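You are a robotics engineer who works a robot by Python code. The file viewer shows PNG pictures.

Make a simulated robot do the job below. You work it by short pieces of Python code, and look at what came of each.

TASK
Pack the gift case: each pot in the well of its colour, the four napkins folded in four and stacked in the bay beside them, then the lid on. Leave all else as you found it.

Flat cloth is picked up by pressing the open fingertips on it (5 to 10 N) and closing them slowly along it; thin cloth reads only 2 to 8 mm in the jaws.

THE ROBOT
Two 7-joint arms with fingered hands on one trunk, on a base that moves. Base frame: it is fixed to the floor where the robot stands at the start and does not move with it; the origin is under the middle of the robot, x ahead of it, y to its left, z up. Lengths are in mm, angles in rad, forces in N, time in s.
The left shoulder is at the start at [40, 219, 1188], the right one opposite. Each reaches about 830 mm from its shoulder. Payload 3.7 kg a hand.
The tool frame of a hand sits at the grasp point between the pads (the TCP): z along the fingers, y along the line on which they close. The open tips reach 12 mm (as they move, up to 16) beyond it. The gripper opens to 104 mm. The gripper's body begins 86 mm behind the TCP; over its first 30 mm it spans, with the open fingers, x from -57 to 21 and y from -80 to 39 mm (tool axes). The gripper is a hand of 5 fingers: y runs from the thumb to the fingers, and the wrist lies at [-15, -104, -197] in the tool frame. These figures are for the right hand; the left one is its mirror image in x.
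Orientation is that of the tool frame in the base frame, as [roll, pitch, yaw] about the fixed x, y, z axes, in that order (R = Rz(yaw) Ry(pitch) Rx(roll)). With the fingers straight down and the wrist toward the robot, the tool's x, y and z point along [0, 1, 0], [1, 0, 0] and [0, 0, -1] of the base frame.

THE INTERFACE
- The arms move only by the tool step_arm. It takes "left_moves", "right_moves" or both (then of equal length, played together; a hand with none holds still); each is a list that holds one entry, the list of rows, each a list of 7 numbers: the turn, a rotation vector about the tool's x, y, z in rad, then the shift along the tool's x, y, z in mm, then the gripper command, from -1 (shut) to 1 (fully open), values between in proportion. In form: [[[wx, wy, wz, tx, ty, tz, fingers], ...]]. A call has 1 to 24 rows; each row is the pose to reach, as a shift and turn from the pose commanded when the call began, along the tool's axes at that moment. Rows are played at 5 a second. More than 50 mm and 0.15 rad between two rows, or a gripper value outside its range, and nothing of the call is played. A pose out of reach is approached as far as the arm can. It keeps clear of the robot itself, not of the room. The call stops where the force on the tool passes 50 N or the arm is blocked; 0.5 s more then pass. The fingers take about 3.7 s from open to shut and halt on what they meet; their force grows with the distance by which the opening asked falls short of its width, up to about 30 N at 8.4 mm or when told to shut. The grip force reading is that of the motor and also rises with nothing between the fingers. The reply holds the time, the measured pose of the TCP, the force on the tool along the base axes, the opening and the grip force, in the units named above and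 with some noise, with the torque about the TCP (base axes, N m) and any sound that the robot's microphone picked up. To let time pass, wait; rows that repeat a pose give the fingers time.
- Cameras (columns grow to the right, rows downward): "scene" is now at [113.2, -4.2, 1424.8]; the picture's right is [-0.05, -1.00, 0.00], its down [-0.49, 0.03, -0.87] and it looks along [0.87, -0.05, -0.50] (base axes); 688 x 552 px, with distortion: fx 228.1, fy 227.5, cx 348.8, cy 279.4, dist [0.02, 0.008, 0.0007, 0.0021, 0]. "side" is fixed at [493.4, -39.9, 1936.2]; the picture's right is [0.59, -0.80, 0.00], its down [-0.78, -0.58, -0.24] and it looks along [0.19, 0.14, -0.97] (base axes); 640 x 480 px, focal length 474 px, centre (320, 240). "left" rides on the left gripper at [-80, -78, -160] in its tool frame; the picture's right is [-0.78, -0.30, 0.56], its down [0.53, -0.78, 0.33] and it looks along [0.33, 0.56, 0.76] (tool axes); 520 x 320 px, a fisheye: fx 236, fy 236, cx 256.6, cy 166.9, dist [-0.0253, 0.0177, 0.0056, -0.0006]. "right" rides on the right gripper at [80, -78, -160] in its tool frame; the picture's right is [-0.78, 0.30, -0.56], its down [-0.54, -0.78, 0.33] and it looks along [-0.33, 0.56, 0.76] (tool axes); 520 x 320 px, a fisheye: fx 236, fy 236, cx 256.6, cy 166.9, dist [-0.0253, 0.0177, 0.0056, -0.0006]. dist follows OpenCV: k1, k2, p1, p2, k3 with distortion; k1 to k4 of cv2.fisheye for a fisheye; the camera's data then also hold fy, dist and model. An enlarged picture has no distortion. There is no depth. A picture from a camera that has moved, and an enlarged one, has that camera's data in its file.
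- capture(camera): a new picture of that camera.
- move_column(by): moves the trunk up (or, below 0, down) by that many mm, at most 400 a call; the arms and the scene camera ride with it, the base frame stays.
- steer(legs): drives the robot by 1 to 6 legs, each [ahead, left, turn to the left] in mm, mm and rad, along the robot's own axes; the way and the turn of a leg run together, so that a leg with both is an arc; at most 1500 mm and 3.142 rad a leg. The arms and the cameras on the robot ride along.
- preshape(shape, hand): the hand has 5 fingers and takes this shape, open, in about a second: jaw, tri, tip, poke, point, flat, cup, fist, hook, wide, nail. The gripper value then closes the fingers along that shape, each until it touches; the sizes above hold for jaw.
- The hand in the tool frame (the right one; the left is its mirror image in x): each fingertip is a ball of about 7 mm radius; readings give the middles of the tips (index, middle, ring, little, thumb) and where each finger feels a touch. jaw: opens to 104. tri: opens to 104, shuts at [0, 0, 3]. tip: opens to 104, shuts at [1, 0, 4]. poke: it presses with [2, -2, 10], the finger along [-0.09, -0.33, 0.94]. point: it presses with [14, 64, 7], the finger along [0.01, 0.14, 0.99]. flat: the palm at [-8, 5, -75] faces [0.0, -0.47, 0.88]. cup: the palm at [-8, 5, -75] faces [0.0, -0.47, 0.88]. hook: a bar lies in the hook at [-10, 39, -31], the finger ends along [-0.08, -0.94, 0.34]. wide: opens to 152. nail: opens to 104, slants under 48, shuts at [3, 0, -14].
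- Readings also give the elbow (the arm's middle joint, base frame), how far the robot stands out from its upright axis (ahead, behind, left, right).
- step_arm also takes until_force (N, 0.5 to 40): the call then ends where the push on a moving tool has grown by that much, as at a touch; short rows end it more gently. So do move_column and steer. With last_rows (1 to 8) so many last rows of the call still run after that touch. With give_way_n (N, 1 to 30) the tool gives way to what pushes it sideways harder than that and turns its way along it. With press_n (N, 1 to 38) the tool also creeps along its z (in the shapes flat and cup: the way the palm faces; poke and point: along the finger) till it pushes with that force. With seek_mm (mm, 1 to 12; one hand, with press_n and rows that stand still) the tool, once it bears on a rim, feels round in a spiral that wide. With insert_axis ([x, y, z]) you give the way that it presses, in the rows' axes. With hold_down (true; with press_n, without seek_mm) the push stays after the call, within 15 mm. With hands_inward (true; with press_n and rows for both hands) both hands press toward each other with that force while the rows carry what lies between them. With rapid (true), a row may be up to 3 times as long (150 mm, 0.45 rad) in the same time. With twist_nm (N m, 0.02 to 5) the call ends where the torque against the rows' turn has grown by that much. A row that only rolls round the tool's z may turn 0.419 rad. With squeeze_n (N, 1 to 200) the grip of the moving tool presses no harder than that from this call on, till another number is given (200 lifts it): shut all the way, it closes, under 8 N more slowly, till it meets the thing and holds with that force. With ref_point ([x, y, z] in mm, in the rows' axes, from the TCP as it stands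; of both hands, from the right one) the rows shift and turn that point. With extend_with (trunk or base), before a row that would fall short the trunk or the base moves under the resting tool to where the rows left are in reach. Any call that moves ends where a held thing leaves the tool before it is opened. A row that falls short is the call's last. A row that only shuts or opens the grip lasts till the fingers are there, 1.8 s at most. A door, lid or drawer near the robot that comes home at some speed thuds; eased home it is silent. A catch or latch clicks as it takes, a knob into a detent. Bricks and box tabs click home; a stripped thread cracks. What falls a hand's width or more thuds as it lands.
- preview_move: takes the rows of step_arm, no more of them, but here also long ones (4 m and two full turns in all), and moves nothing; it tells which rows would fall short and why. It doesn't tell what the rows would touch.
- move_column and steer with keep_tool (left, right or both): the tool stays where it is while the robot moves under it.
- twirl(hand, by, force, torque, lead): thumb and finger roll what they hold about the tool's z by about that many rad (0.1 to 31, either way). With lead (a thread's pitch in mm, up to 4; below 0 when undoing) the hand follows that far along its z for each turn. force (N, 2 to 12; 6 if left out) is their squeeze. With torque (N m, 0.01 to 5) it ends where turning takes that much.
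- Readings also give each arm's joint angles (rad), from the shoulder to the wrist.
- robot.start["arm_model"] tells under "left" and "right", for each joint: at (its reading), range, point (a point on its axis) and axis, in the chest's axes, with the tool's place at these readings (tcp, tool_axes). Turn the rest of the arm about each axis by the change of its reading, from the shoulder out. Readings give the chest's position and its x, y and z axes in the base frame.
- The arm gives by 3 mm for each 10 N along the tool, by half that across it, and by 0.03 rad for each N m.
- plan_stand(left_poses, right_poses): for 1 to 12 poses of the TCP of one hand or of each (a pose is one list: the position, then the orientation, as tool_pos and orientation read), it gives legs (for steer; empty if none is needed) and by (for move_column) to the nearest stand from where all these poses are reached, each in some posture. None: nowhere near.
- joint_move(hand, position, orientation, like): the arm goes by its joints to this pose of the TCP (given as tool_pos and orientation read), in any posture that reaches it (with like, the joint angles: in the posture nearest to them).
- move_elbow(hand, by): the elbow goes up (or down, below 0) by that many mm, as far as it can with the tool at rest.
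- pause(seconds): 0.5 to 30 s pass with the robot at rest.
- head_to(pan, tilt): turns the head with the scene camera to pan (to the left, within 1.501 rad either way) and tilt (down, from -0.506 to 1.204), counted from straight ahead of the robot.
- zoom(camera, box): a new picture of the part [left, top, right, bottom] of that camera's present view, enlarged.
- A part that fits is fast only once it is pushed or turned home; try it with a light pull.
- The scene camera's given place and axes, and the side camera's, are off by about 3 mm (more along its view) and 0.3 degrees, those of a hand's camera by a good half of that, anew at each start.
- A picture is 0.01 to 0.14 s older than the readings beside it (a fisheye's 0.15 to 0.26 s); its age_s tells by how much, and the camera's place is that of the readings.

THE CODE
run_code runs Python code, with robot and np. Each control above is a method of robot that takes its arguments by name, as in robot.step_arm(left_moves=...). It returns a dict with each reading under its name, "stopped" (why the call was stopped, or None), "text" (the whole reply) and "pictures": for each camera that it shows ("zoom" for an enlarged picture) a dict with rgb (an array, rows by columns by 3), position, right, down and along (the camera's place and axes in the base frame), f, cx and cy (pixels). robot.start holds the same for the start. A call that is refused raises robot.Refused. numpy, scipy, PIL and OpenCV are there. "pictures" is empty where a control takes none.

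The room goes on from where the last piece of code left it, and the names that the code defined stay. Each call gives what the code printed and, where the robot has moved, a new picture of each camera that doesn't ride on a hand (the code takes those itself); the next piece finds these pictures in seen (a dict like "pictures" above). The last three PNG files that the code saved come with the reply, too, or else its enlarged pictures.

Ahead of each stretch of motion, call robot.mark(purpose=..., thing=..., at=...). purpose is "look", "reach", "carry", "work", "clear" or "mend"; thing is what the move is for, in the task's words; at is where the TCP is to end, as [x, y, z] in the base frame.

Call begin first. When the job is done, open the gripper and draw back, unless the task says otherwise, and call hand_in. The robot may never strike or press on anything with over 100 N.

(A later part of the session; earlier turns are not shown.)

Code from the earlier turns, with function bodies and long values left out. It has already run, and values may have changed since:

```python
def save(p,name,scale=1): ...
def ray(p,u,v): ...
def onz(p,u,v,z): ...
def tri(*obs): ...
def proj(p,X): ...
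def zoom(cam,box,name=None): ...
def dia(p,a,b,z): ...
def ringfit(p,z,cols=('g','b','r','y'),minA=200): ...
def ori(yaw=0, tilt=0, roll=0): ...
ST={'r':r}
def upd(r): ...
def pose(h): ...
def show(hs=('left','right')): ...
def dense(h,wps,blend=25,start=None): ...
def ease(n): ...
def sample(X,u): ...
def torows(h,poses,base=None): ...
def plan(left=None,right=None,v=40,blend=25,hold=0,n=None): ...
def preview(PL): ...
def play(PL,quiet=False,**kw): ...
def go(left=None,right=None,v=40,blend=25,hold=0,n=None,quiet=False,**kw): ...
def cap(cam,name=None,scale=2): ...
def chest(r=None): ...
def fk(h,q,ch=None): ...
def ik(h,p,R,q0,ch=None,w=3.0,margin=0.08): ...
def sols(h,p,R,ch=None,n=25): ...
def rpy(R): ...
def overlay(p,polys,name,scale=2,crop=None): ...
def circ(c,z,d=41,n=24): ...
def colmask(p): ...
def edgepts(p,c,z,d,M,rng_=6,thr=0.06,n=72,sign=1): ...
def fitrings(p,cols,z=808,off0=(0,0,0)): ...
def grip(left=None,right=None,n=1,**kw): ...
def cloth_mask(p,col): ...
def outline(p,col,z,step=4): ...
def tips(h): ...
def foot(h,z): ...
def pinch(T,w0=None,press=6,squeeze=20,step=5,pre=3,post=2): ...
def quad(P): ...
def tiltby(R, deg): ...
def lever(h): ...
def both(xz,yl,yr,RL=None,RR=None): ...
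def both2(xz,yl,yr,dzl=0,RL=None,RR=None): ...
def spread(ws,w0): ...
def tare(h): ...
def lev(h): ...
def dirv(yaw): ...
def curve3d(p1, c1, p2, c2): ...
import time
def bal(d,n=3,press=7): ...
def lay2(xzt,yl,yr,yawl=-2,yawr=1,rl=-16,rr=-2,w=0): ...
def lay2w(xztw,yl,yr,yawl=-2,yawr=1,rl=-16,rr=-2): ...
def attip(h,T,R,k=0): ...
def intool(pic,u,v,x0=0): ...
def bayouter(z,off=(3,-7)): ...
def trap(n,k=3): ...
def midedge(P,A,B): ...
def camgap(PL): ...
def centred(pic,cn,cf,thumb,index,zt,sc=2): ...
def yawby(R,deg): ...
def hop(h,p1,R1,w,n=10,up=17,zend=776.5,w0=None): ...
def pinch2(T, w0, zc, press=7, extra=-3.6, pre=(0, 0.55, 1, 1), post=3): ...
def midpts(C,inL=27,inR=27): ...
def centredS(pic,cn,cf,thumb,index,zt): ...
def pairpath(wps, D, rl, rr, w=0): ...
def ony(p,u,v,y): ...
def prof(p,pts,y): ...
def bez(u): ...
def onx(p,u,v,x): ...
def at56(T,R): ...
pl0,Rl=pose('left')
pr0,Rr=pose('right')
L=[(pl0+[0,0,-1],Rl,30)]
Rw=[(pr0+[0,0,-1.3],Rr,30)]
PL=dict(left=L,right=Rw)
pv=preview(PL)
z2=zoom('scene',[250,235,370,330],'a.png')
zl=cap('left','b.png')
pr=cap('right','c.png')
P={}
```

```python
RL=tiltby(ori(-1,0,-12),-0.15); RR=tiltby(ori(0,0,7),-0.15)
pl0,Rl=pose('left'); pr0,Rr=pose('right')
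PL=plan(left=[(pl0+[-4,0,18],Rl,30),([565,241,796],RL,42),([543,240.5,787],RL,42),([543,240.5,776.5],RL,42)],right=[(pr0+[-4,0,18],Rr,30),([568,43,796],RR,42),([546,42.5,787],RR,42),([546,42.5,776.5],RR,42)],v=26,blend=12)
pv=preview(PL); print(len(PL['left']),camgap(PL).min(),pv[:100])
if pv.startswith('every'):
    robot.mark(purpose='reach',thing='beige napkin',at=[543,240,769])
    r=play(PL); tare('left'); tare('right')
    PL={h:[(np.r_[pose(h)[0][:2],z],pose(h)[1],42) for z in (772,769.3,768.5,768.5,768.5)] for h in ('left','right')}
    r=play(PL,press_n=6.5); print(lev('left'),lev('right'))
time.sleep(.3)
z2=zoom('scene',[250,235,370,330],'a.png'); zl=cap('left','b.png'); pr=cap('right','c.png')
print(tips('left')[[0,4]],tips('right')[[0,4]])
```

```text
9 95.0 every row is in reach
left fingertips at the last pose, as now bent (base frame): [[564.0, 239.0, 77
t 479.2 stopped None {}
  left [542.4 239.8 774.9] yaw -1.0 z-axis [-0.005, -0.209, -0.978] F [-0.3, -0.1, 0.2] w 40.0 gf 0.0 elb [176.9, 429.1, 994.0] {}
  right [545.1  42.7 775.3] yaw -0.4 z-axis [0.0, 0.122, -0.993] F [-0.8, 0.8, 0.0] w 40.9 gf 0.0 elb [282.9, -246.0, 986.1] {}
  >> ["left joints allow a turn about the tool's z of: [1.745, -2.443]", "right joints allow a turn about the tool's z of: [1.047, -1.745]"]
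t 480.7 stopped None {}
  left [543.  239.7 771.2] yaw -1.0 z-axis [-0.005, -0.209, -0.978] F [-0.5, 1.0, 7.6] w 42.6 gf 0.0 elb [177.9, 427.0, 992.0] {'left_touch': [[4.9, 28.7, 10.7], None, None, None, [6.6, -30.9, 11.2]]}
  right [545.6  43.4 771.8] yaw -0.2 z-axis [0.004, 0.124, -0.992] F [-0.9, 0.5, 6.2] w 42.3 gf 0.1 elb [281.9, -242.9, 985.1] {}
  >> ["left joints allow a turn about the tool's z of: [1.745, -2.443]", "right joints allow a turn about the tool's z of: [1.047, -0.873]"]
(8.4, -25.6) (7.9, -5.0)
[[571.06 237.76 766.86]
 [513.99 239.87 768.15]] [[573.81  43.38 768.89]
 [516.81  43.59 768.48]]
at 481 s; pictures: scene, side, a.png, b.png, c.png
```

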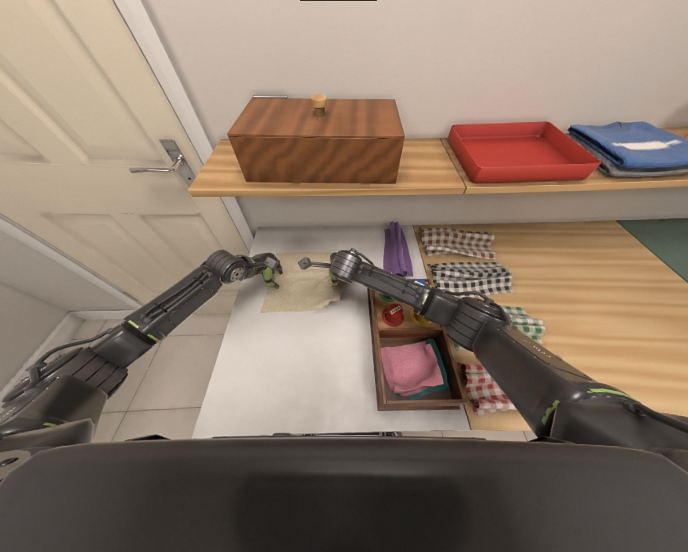

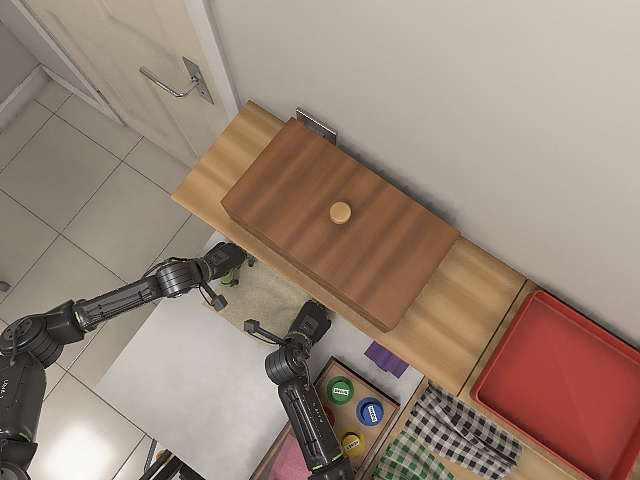

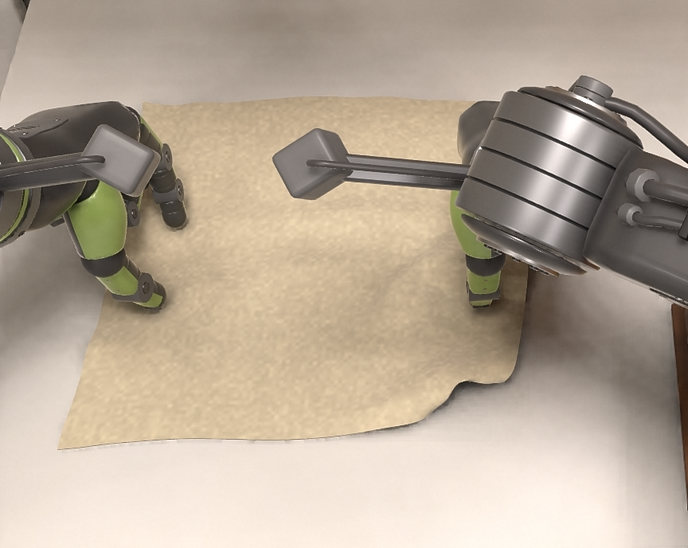

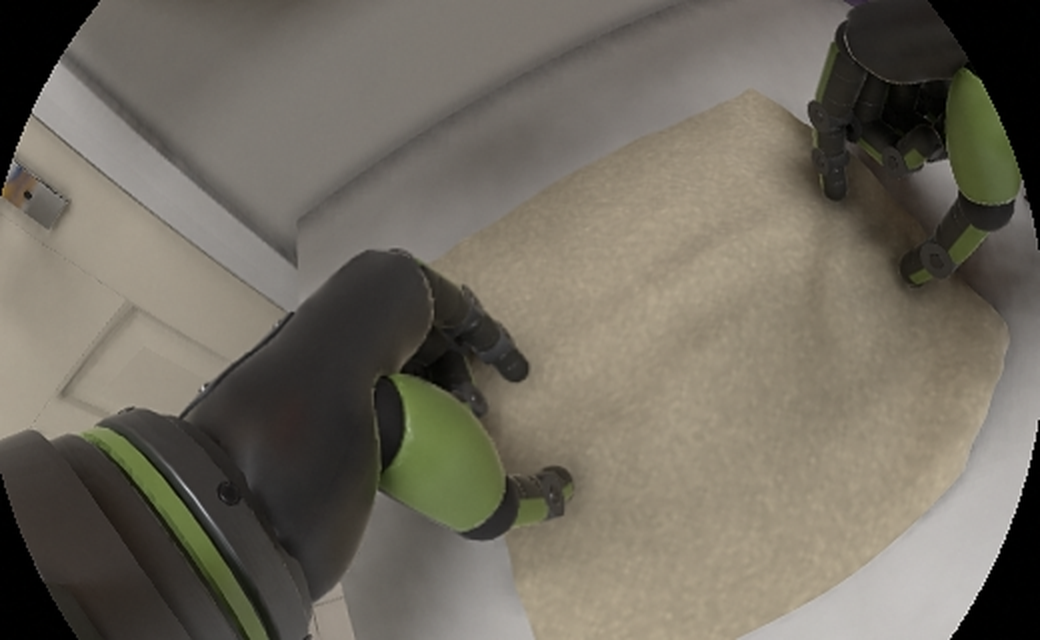

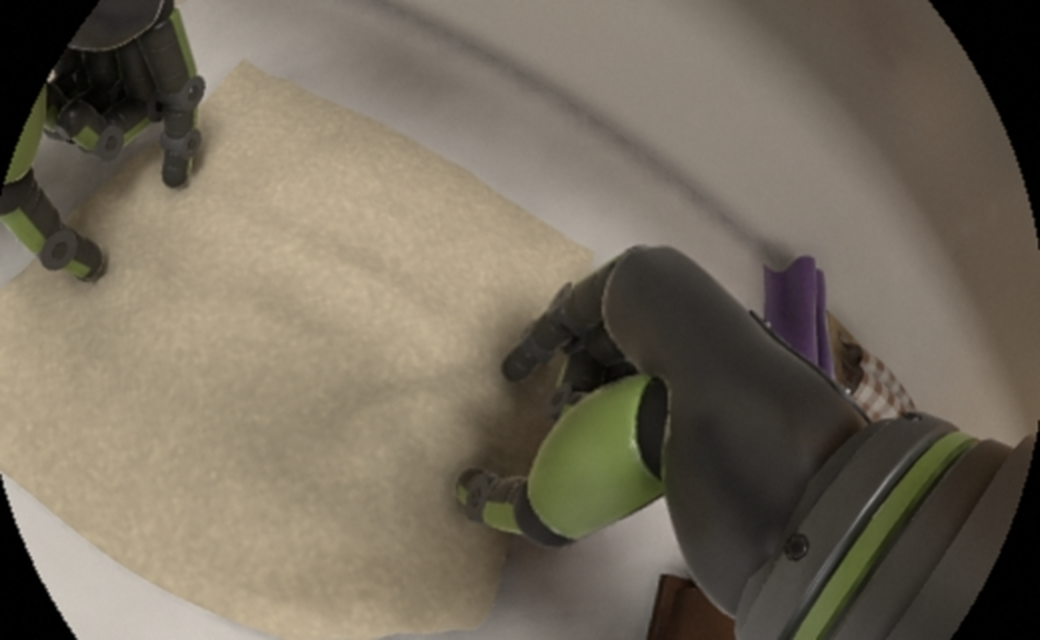

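```python
pl0,Rl=pose('left'); pr0,Rr=pose('right')
Rl2=tiltby(Rl,-0.5); Rr2=tiltby(Rr,-0.1)
PL={'left':[(pl0,Rl2,42)]*2+[(pl0,Rl2,0)]*12,'right':[(pr0,Rr2,42)]*2+[(pr0,Rr2,0)]*12}
robot.mark(purpose='work',thing='beige napkin',at=pl0.tolist())
r=play(PL,press_n=7,squeeze_n=18); print(lev('left'),lev('right'))
time.sleep(.6)
z2=zoom('scene',[250,235,370,330],'a.png'); pr=cap('right','b.png'); pl_=cap('left','c.png')
print(ST['r']['left_fingertips'],ST['r']['right_fingertips'])
```

```text
t 484.0 stopped None {}
  left [542.6 239.6 771.7] yaw -0.9 z-axis [-0.012, -0.211, -0.977] F [0.1, -0.2, 5.3] w 0.0 gf 17.6 elb [177.9, 426.8, 993.0] {}
  right [545.8  44.5 772. ] yaw -0.3 z-axis [0.005, 0.126, -0.992] F [-0.5, 0.9, 7.5] w 0.0 gf 18.5 elb [281.9, -242.9, 985.1] {}
  >> ["left joints allow a turn about the tool's z of: [1.571, -2.443]", "right joints allow a turn about the tool's z of: [1.047, -0.873]"]
(6.5, -6.2) (7.1, -2.0)
[[-3.6, 1.4, 2.7], [8.9, -4.5, -56.0], [23.7, -7.6, -63.0], [36.4, -7.0, -69.1], [6.4, -7.0, 2.0]] [[2.0, 3.2, 4.0], [-9.7, -2.6, -58.0], [-25.1, -5.5, -64.8], [-36.1, -7.5, -69.8], [1.0, -9.5, 3.3]]
at 484 s; pictures: scene, side, a.png, b.png, c.png
```

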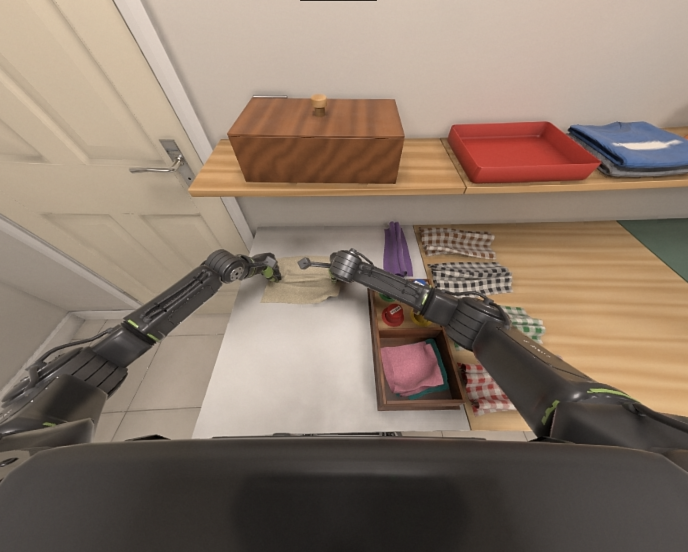

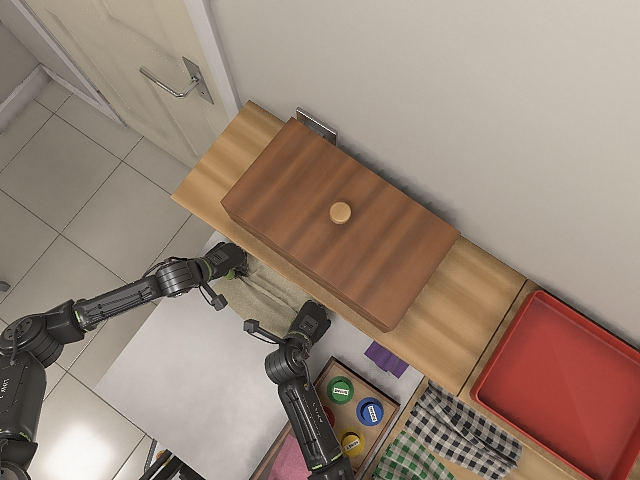

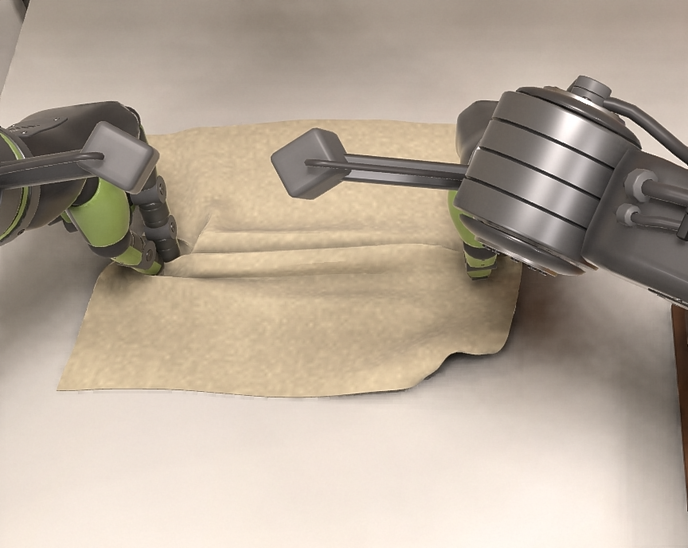

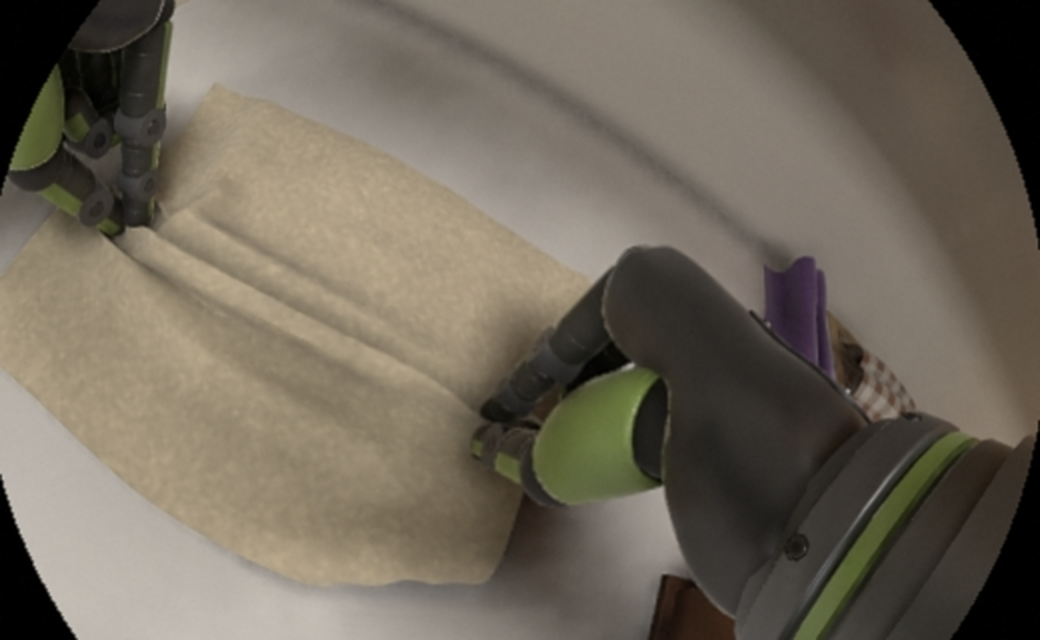

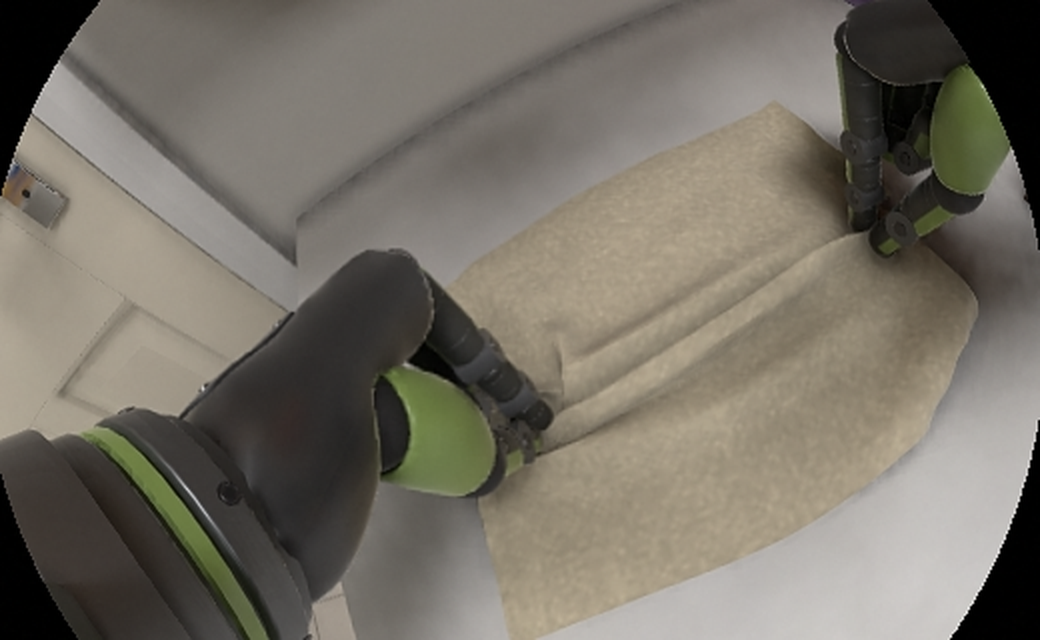

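```python
za=zoom('right',[25,80,115,150],'a.png'); zb=zoom('left',[400,85,470,150],'b.png'); zc=zoom('right',[215,180,285,250],'c.png')
```

```text
at 484 s; pictures: a.png, b.png, c.png
```

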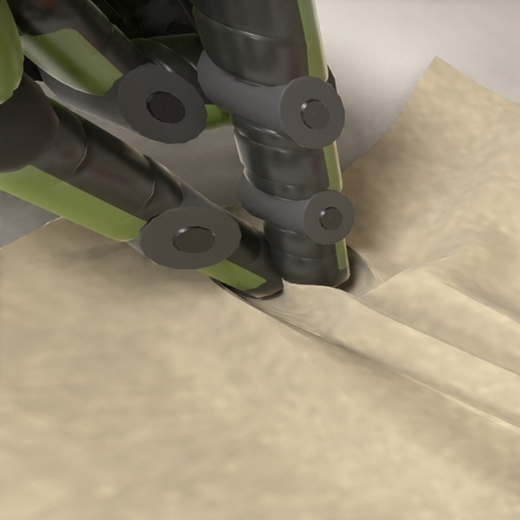

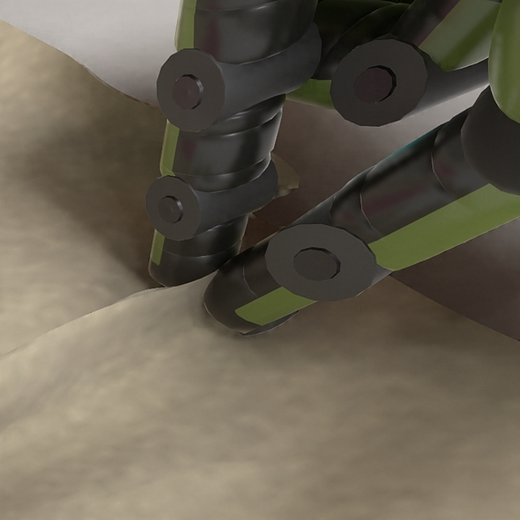

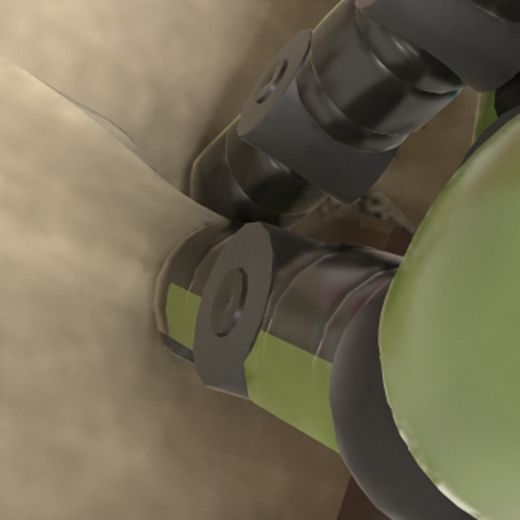

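```python
pl0,Rl=pose('left'); pr0,Rr=pose('right')
PL={h:[(pose(h)[0]+[0,0,dz],pose(h)[1],0) for dz in (3,7,12,18,23,26)] for h in ('left','right')}
r=play(PL,squeeze_n=18)
time.sleep(.4)
z2=zoom('scene',[250,235,370,330],'a.png'); pr=cap('right','b.png'); pl_=cap('left','c.png')
```

```text
t 485.7 stopped None {}
  left [542.  240.3 793.7] yaw -0.9 z-axis [-0.015, -0.209, -0.978] F [-0.2, -0.2, 0.0] w 0.0 gf 8.0 elb [179.0, 432.9, 1000.1] {}
  right [545.5  42.7 793.3] yaw -0.4 z-axis [0.0, 0.12, -0.993] F [-1.3, 0.9, -0.7] w 0.0 gf 17.6 elb [286.3, -246.8, 989.9] {}
  >> ["left joints allow a turn about the tool's z of: [1.745, -2.443]", "right joints allow a turn about the tool's z of: [1.222, -1.92]"]
at 486 s; pictures: scene, side, a.png, b.png, c.png
```

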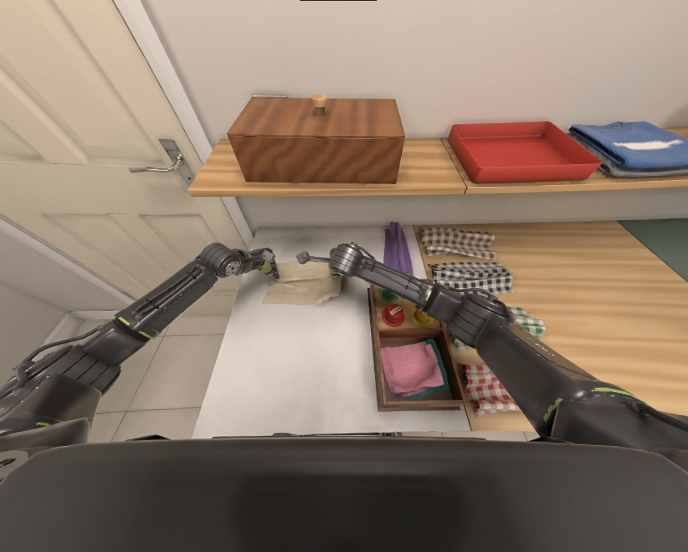

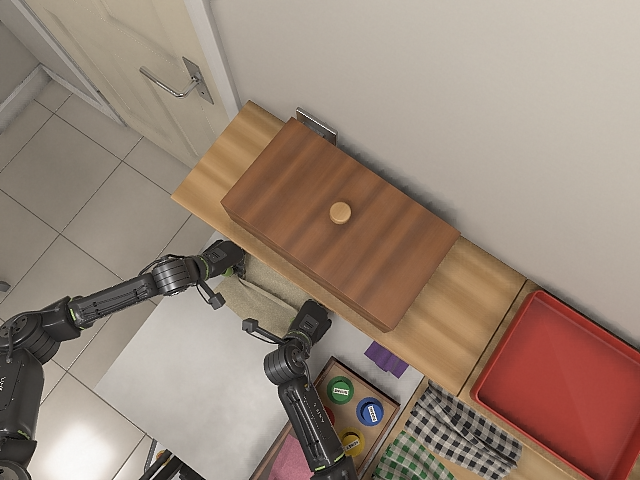

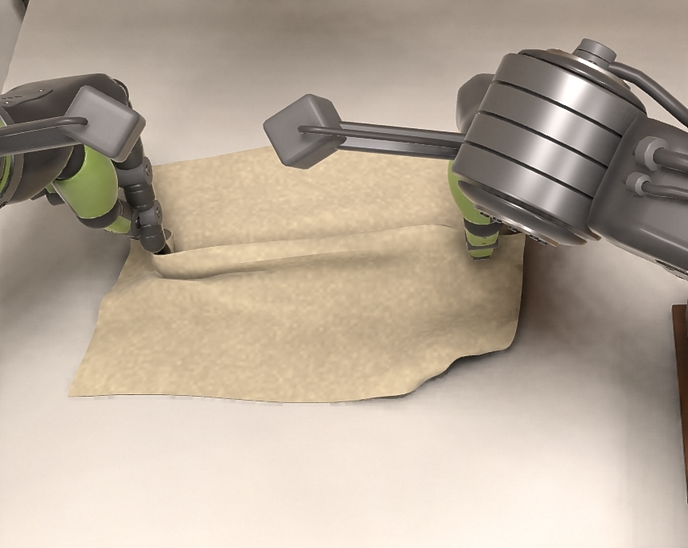

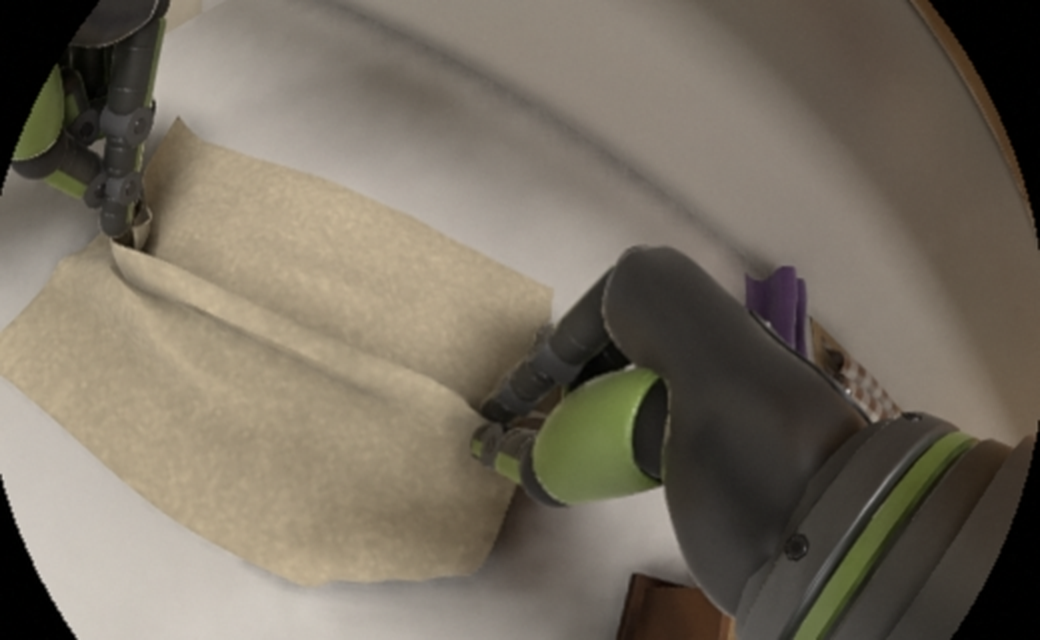

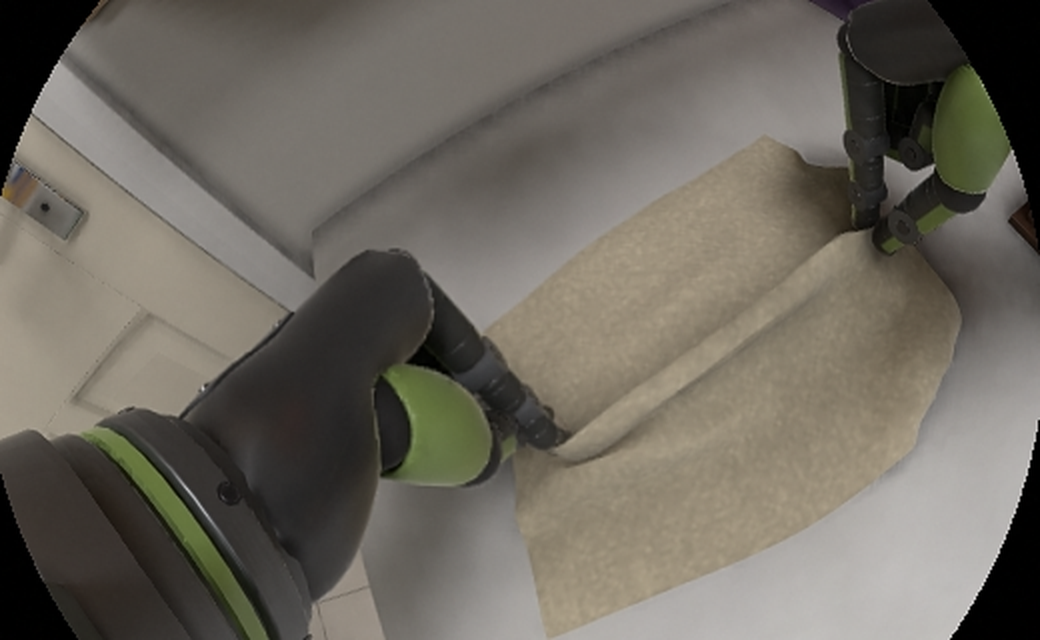

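```python
print(ST['r']['left_fingertips'],ST['r']['right_fingertips'])
za=zoom('right',[25,85,115,160],'a.png'); zb=zoom('scene',[262,262,292,292],'b.png'); zc=zoom('left',[235,180,315,260],'c.png')
for n,(u,v) in dict(NL=(68,396),n1=(300,402),NRf=(512,347),farL=(160,163),far=(270,147)).items(): print('scene',n,onz(z2,u,v,756.5).round(1))
for n,(u,v) in dict(FL=(178,117),FR=(552,288),NL=(0,350)).items(): print('right',n,onz(pr,u/2,v/2,761).round(1))
```

```text
[[-3.0, -9.8, -1.6], [9.3, -2.2, -59.1], [24.4, -4.1, -64.6], [37.3, -6.0, -70.1], [6.6, 3.5, -1.3]] [[2.0, 3.2, 4.0], [-9.7, -2.6, -58.0], [-25.0, -3.7, -66.0], [-36.5, -6.2, -71.0], [1.0, -9.5, 3.3]]
scene NL [453.  276.8 756.5]
scene n1 [449.6 148.3 756.5]
scene NRf [485.3  32.5 756.5]
scene farL [619.6 256.3 756.5]
scene far [632.9 189.2 756.5]
right FL [622.2 278.1 761. ]
right FR [650.7  29.2 761. ]
right NL [463.4 260.  761. ]
at 486 s; pictures: a.png, b.png, c.png
```

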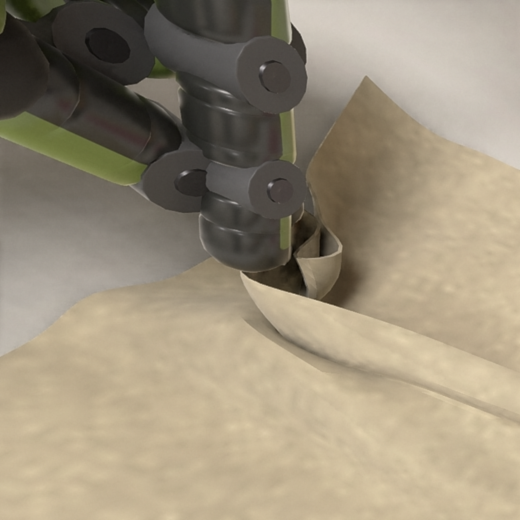

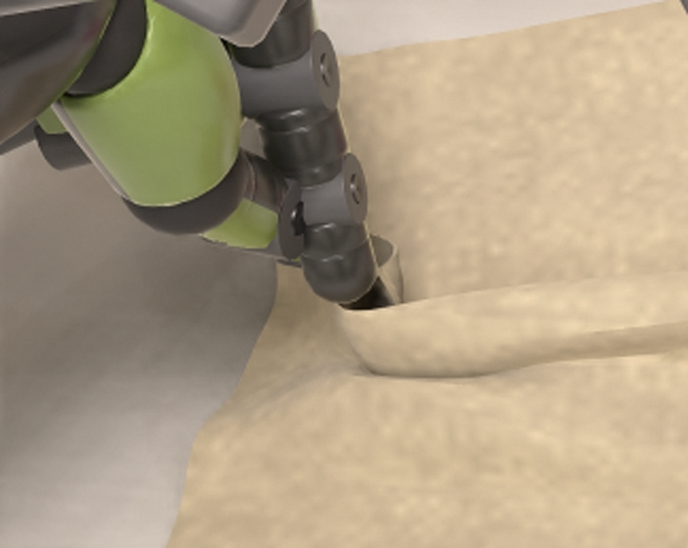

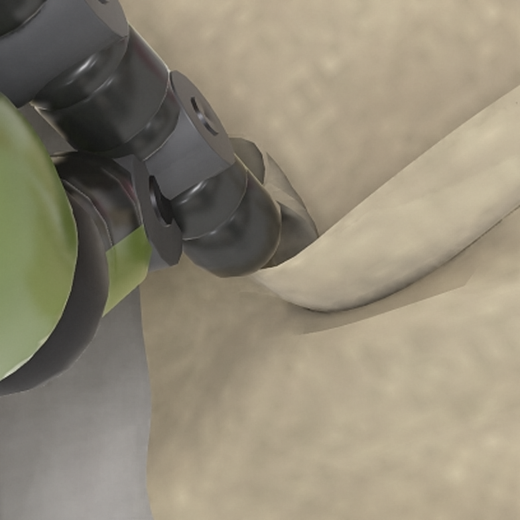

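```python
pl0,Rl=pose('left'); pr0,Rr=pose('right')
wp=dict(left=[(pl0+[-2,0,45],Rl,0),(pl0+[-12,-1,80],Rl,0),(pl0+[-40,-2,104],Rl,0)],right=[(pr0+[-2,0,45],Rr,0),(pr0+[-12,0,80],Rr,0),(pr0+[-40,0,104],Rr,0)])
PL=plan(**wp,v=12,blend=20); pv=preview(PL); print(len(PL['left']),pv[:40])
robot.mark(purpose='work',thing='beige napkin',at=(pl0+[-40,-2,104]).tolist())
r=play(PL,squeeze_n=18)
time.sleep(.4)
z2=zoom('scene',[245,225,375,325],'a.png'); pr=cap('right','b.png'); pl_=cap('left','c.png')
```

```text
12 every row is in reach
left fingertips at
t 489.0 stopped None {}
  left [502.1 236.9 898. ] yaw -0.9 z-axis [-0.015, -0.212, -0.977] F [-0.2, 0.1, 0.1] w 0.0 gf 18.2 elb [168.0, 467.2, 1037.2] {}
  right [505.5  42.5 897.1] yaw -0.1 z-axis [0.001, 0.122, -0.993] F [-0.5, 0.4, -0.6] w 0.0 gf 17.9 elb [302.2, -263.9, 1015.0] {}
  >> ["left joints allow a turn about the tool's z of: [3.316, -2.443]", "right joints allow a turn about the tool's z of: [1.92, -2.618]"]
at 490 s; pictures: scene, side, a.png, b.png, c.png
```

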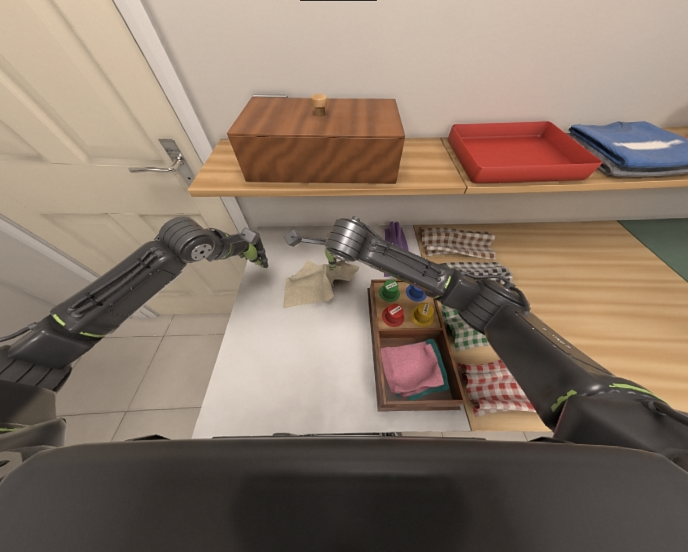

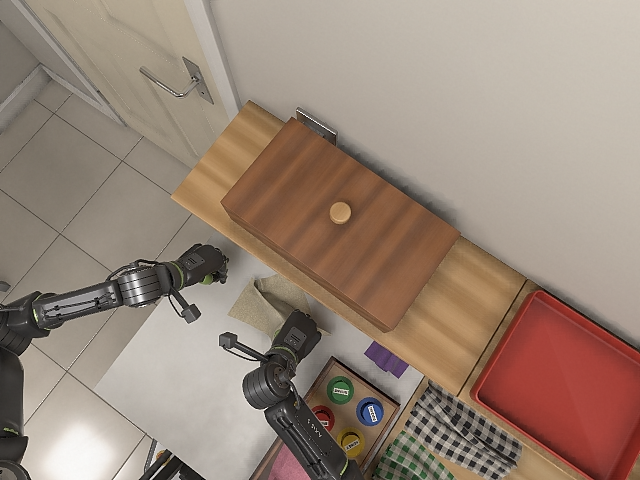

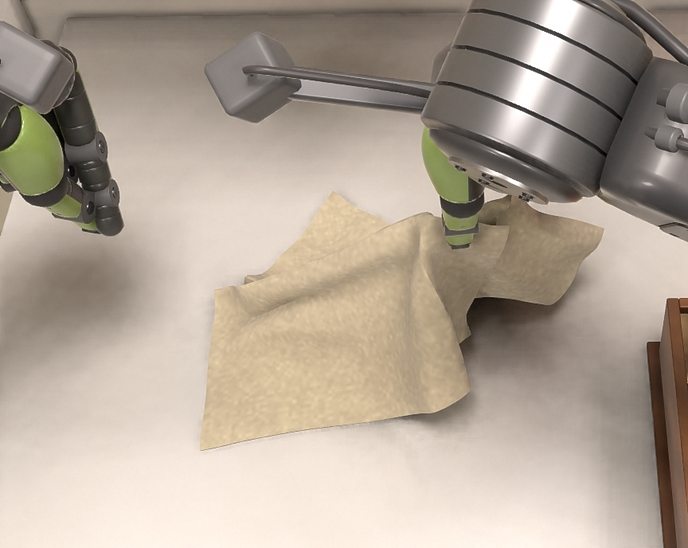

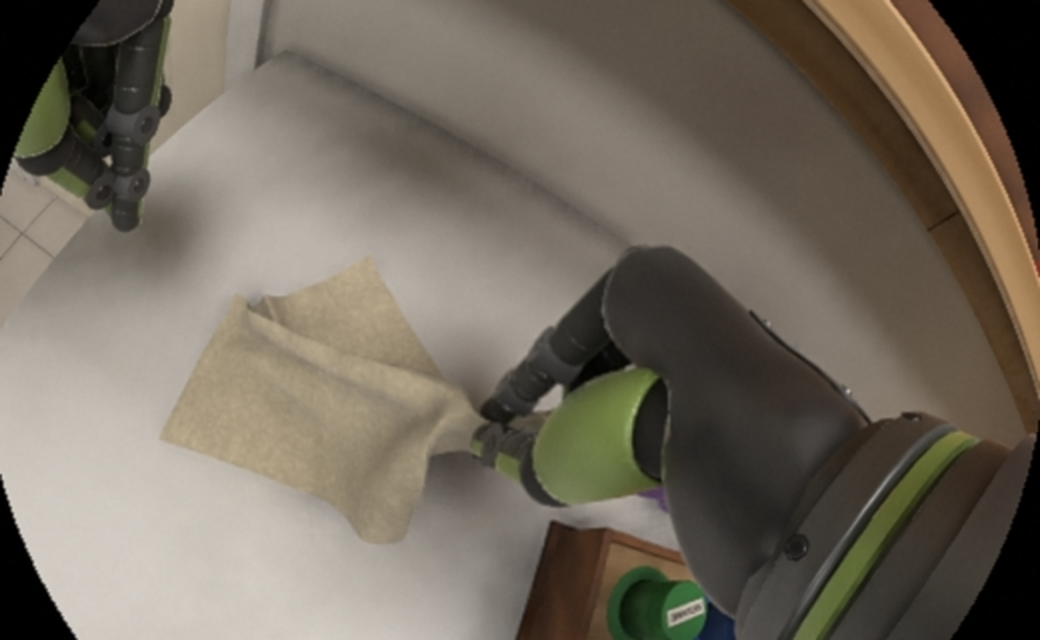

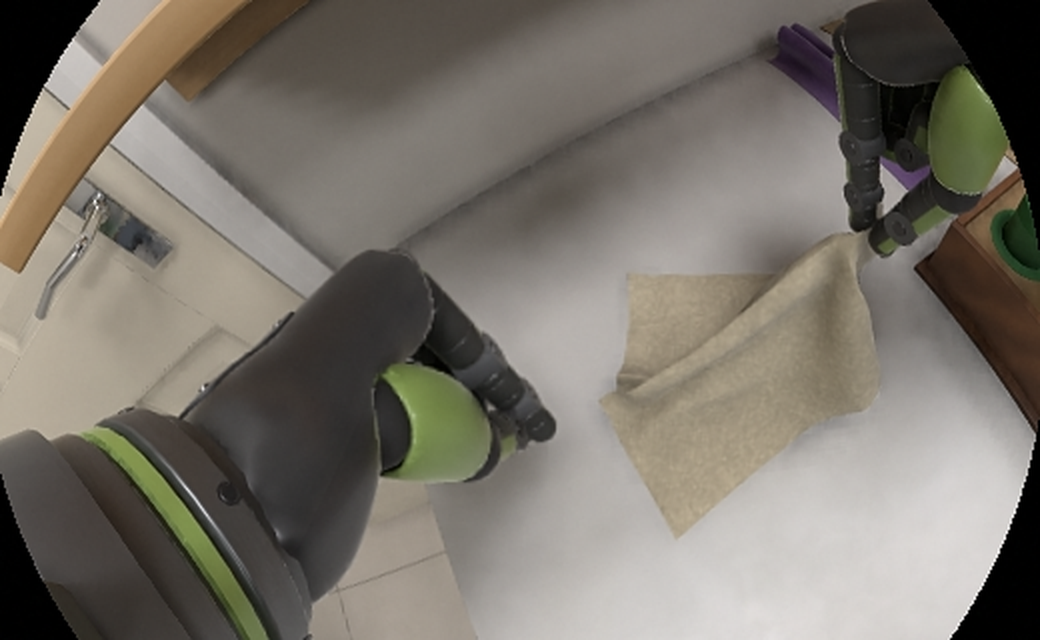

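```python
zs=zoom('side',[220,265,310,345],'a.png'); zl=zoom('left',[280,120,400,280],'b.png'); zc=zoom('scene',[275,250,325,310],'c.png')
print('NL',onz(z2,202,449,756.5),'FL',onz(z2,333,192,756.5))
print('left cam NL',onz(pl_,678/2,538/2,760.5),'FL',onz(pl_,629/2,274/2,760.5))
print('ridge end',tri((pl_,599/2,401/2),(pr,238/2,295/2)), tri((pl_,599/2,401/2),(z2,215,290)))
```

```text
NL [437.53 206.73 756.5 ] FL [636.59 150.34 756.5 ]
left cam NL [438.3  204.78 760.5 ] FL [632.35 149.36 760.5 ]
ridge end (array([561.93, 216.48, 732.11]), array([1.31, 1.31])) (array([547.09, 214.53, 765.58]), array([0.32, 0.32]))
at 492 s; pictures: a.png, b.png, c.png
```

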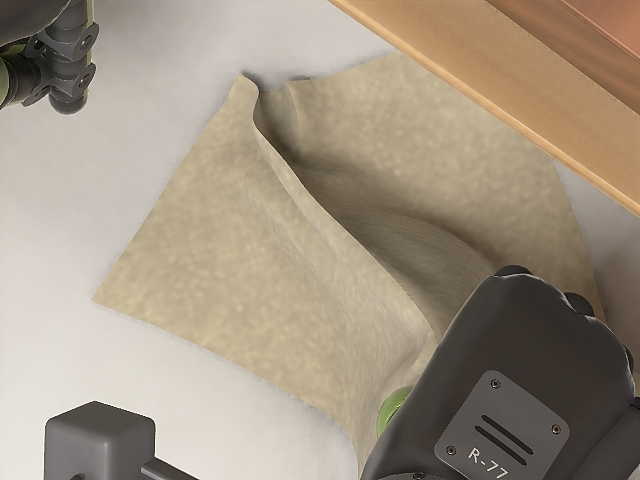

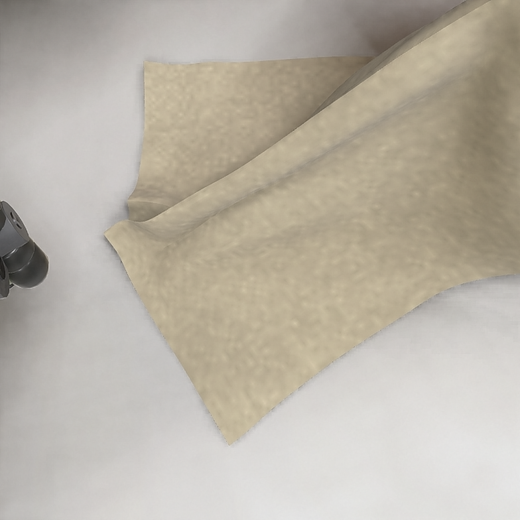

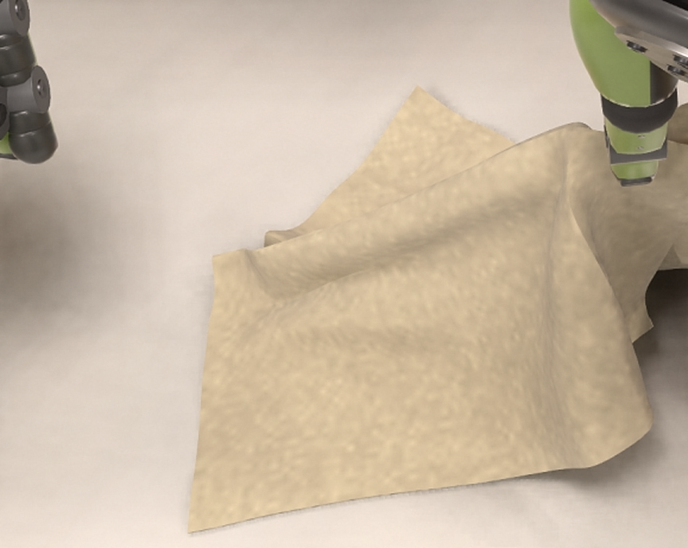

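```python
crestL=np.array([(105,233),(120,222),(140,221),(170,207),(200,190),(250,158),(300,125),(340,92),(380,58)],float)
def crestpt(u,v):
    best=None
    for z in np.arange(757,880,0.5):
        X=onz(zs,u,v,z)+[2,3,4]; q=proj(zl,X[None])[0]
        d=abs(q[1]-np.interp(q[0],crestL[:,0],crestL[:,1]))
        if best is None or d<best[0]: best=(d,X)
    return best
for u,v in [(243,74),(256,95),(254,120),(272,148),(292,172),(320,205),(360,245)]: print((u,v),crestpt(u,v))
for n,(u,v) in dict(NL=(93,299),small=(289,83),e=(400,54),val=(268,92)).items(): print(n,onz(zs,u,v,758)+[2,3,3])
near=np.array([514,183,761.]); far=np.array([561,168,761.])
overlay(zs,[circ(near-[2,3,0],757,6,10),circ(far-[2,3,0],757,6,10)],'a.png',scale=1)
overlay(zl,[circ(near,761,6,10),circ(far,761,6,10)],'b.png',scale=1)
```

```text
(243, 74) (np.float64(0.25435726078569587), array([549.03, 214.74, 761.  ]))
(256, 95) (np.float64(0.08815983313886022), array([544.79, 202.38, 773.  ]))
(254, 120) (np.float64(0.18397934356391943), array([535.58, 193.48, 788.5 ]))
(272, 148) (np.float64(0.06581628811451878), array([530.55, 178.11, 801.  ]))
(292, 172) (np.float64(0.18266025435303845), array([527.41, 163.7 , 812.  ]))
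(320, 205) (np.float64(0.0724683392955967), array([523.24, 143.73, 830.  ]))
(360, 245) (np.float64(0.13514817694073145), array([519.74, 118.49, 852.  ]))
NL [439.1  206.07 761.  ]
small [557.43 196.67 761.  ]
e [594.76 166.8  761.  ]
val [549.23 201.39 761.  ]
at 492 s; pictures: a.png, b.png
```

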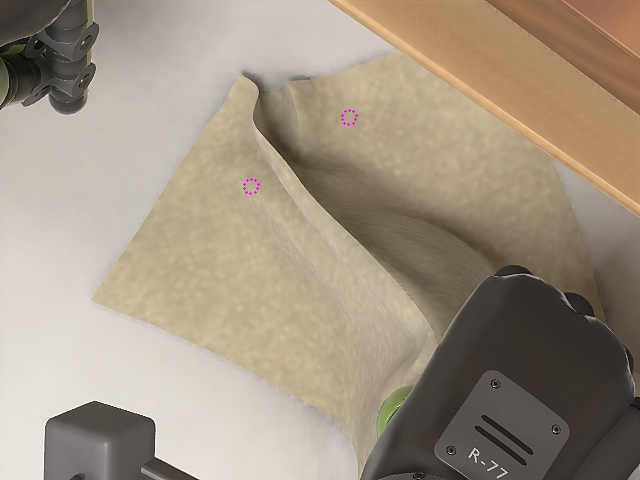

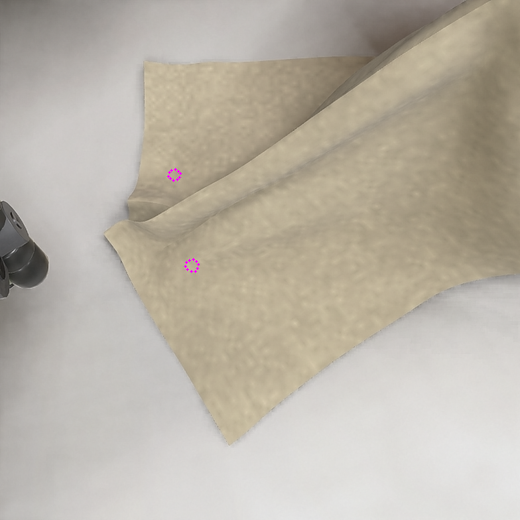

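```python
pl0,Rl=pose('left'); pr0,Rr=pose('right')
RL=tiltby(ori(-16,0,-12),-0.55)
PL=plan(left=[([522,200,856],RL,48),([533,178.5,826],RL,44),([533,178,795],RL,34),([533,178,777.5],RL,29)],v=20,blend=15)
pv=preview(PL); print(len(PL['left']),camgap(dict(left=PL['left'],right=[(pr0,Rr,0)]*len(PL['left']))),pv[:30])
```

```text
11 [ 90.  87.  85.  83.  83.  83.  85.  95. 110. 122. 128.] every row is in reach
left fin
at 494 s; pictures: scene, side
```

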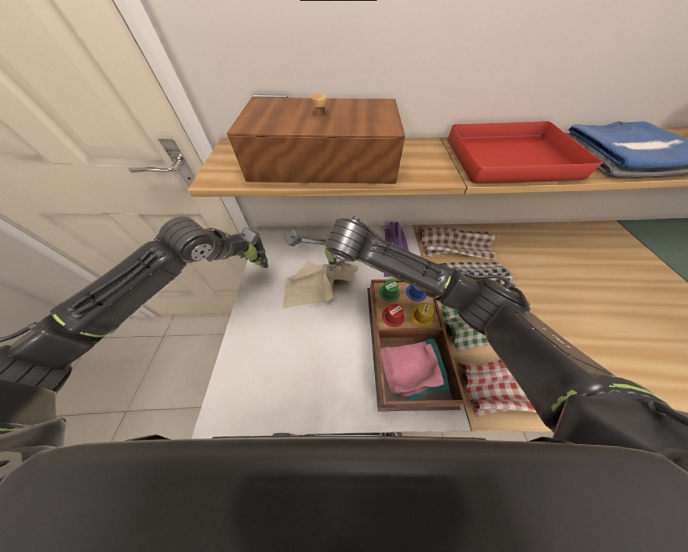

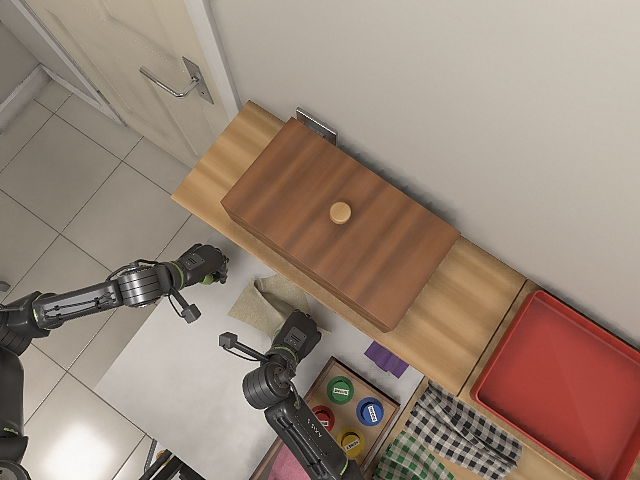

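```python
PL=plan(left=[([522,200,856],RL,40),([533,178.5,826],RL,40),([533,178,795],RL,34),([533,178,777.5],RL,29)],v=17,blend=15)
PL['left']=[(p,R,40 if i<6 else w) for i,(p,R,w) in enumerate(PL['left'])]
robot.mark(purpose='mend',thing='beige napkin',at=[533,178,771])
r=play(PL); tare('left')
time.sleep(.4)
zs=zoom('side',[220,265,310,345],'a.png'); pr=zoom('right',[70,90,260,280],'b.png'); pl_=zoom('left',[200,120,380,300],'c.png')
print(tips('left')[[0,4]])
```

```text
t 497.4 stopped None {}
  left [532.8 178.4 777. ] yaw -15.9 z-axis [-0.065, -0.189, -0.98] F [-0.1, -0.1, 0.4] w 28.1 gf 0.0 elb [196.1, 408.1, 987.2] {}
  >> ["left joints allow a turn about the tool's z of: [1.571, -2.618]"]
[[552.62 171.12 772.61]
 [510.95 184.3  774.14]]
at 497 s; pictures: scene, side, a.png, b.png, c.png
```

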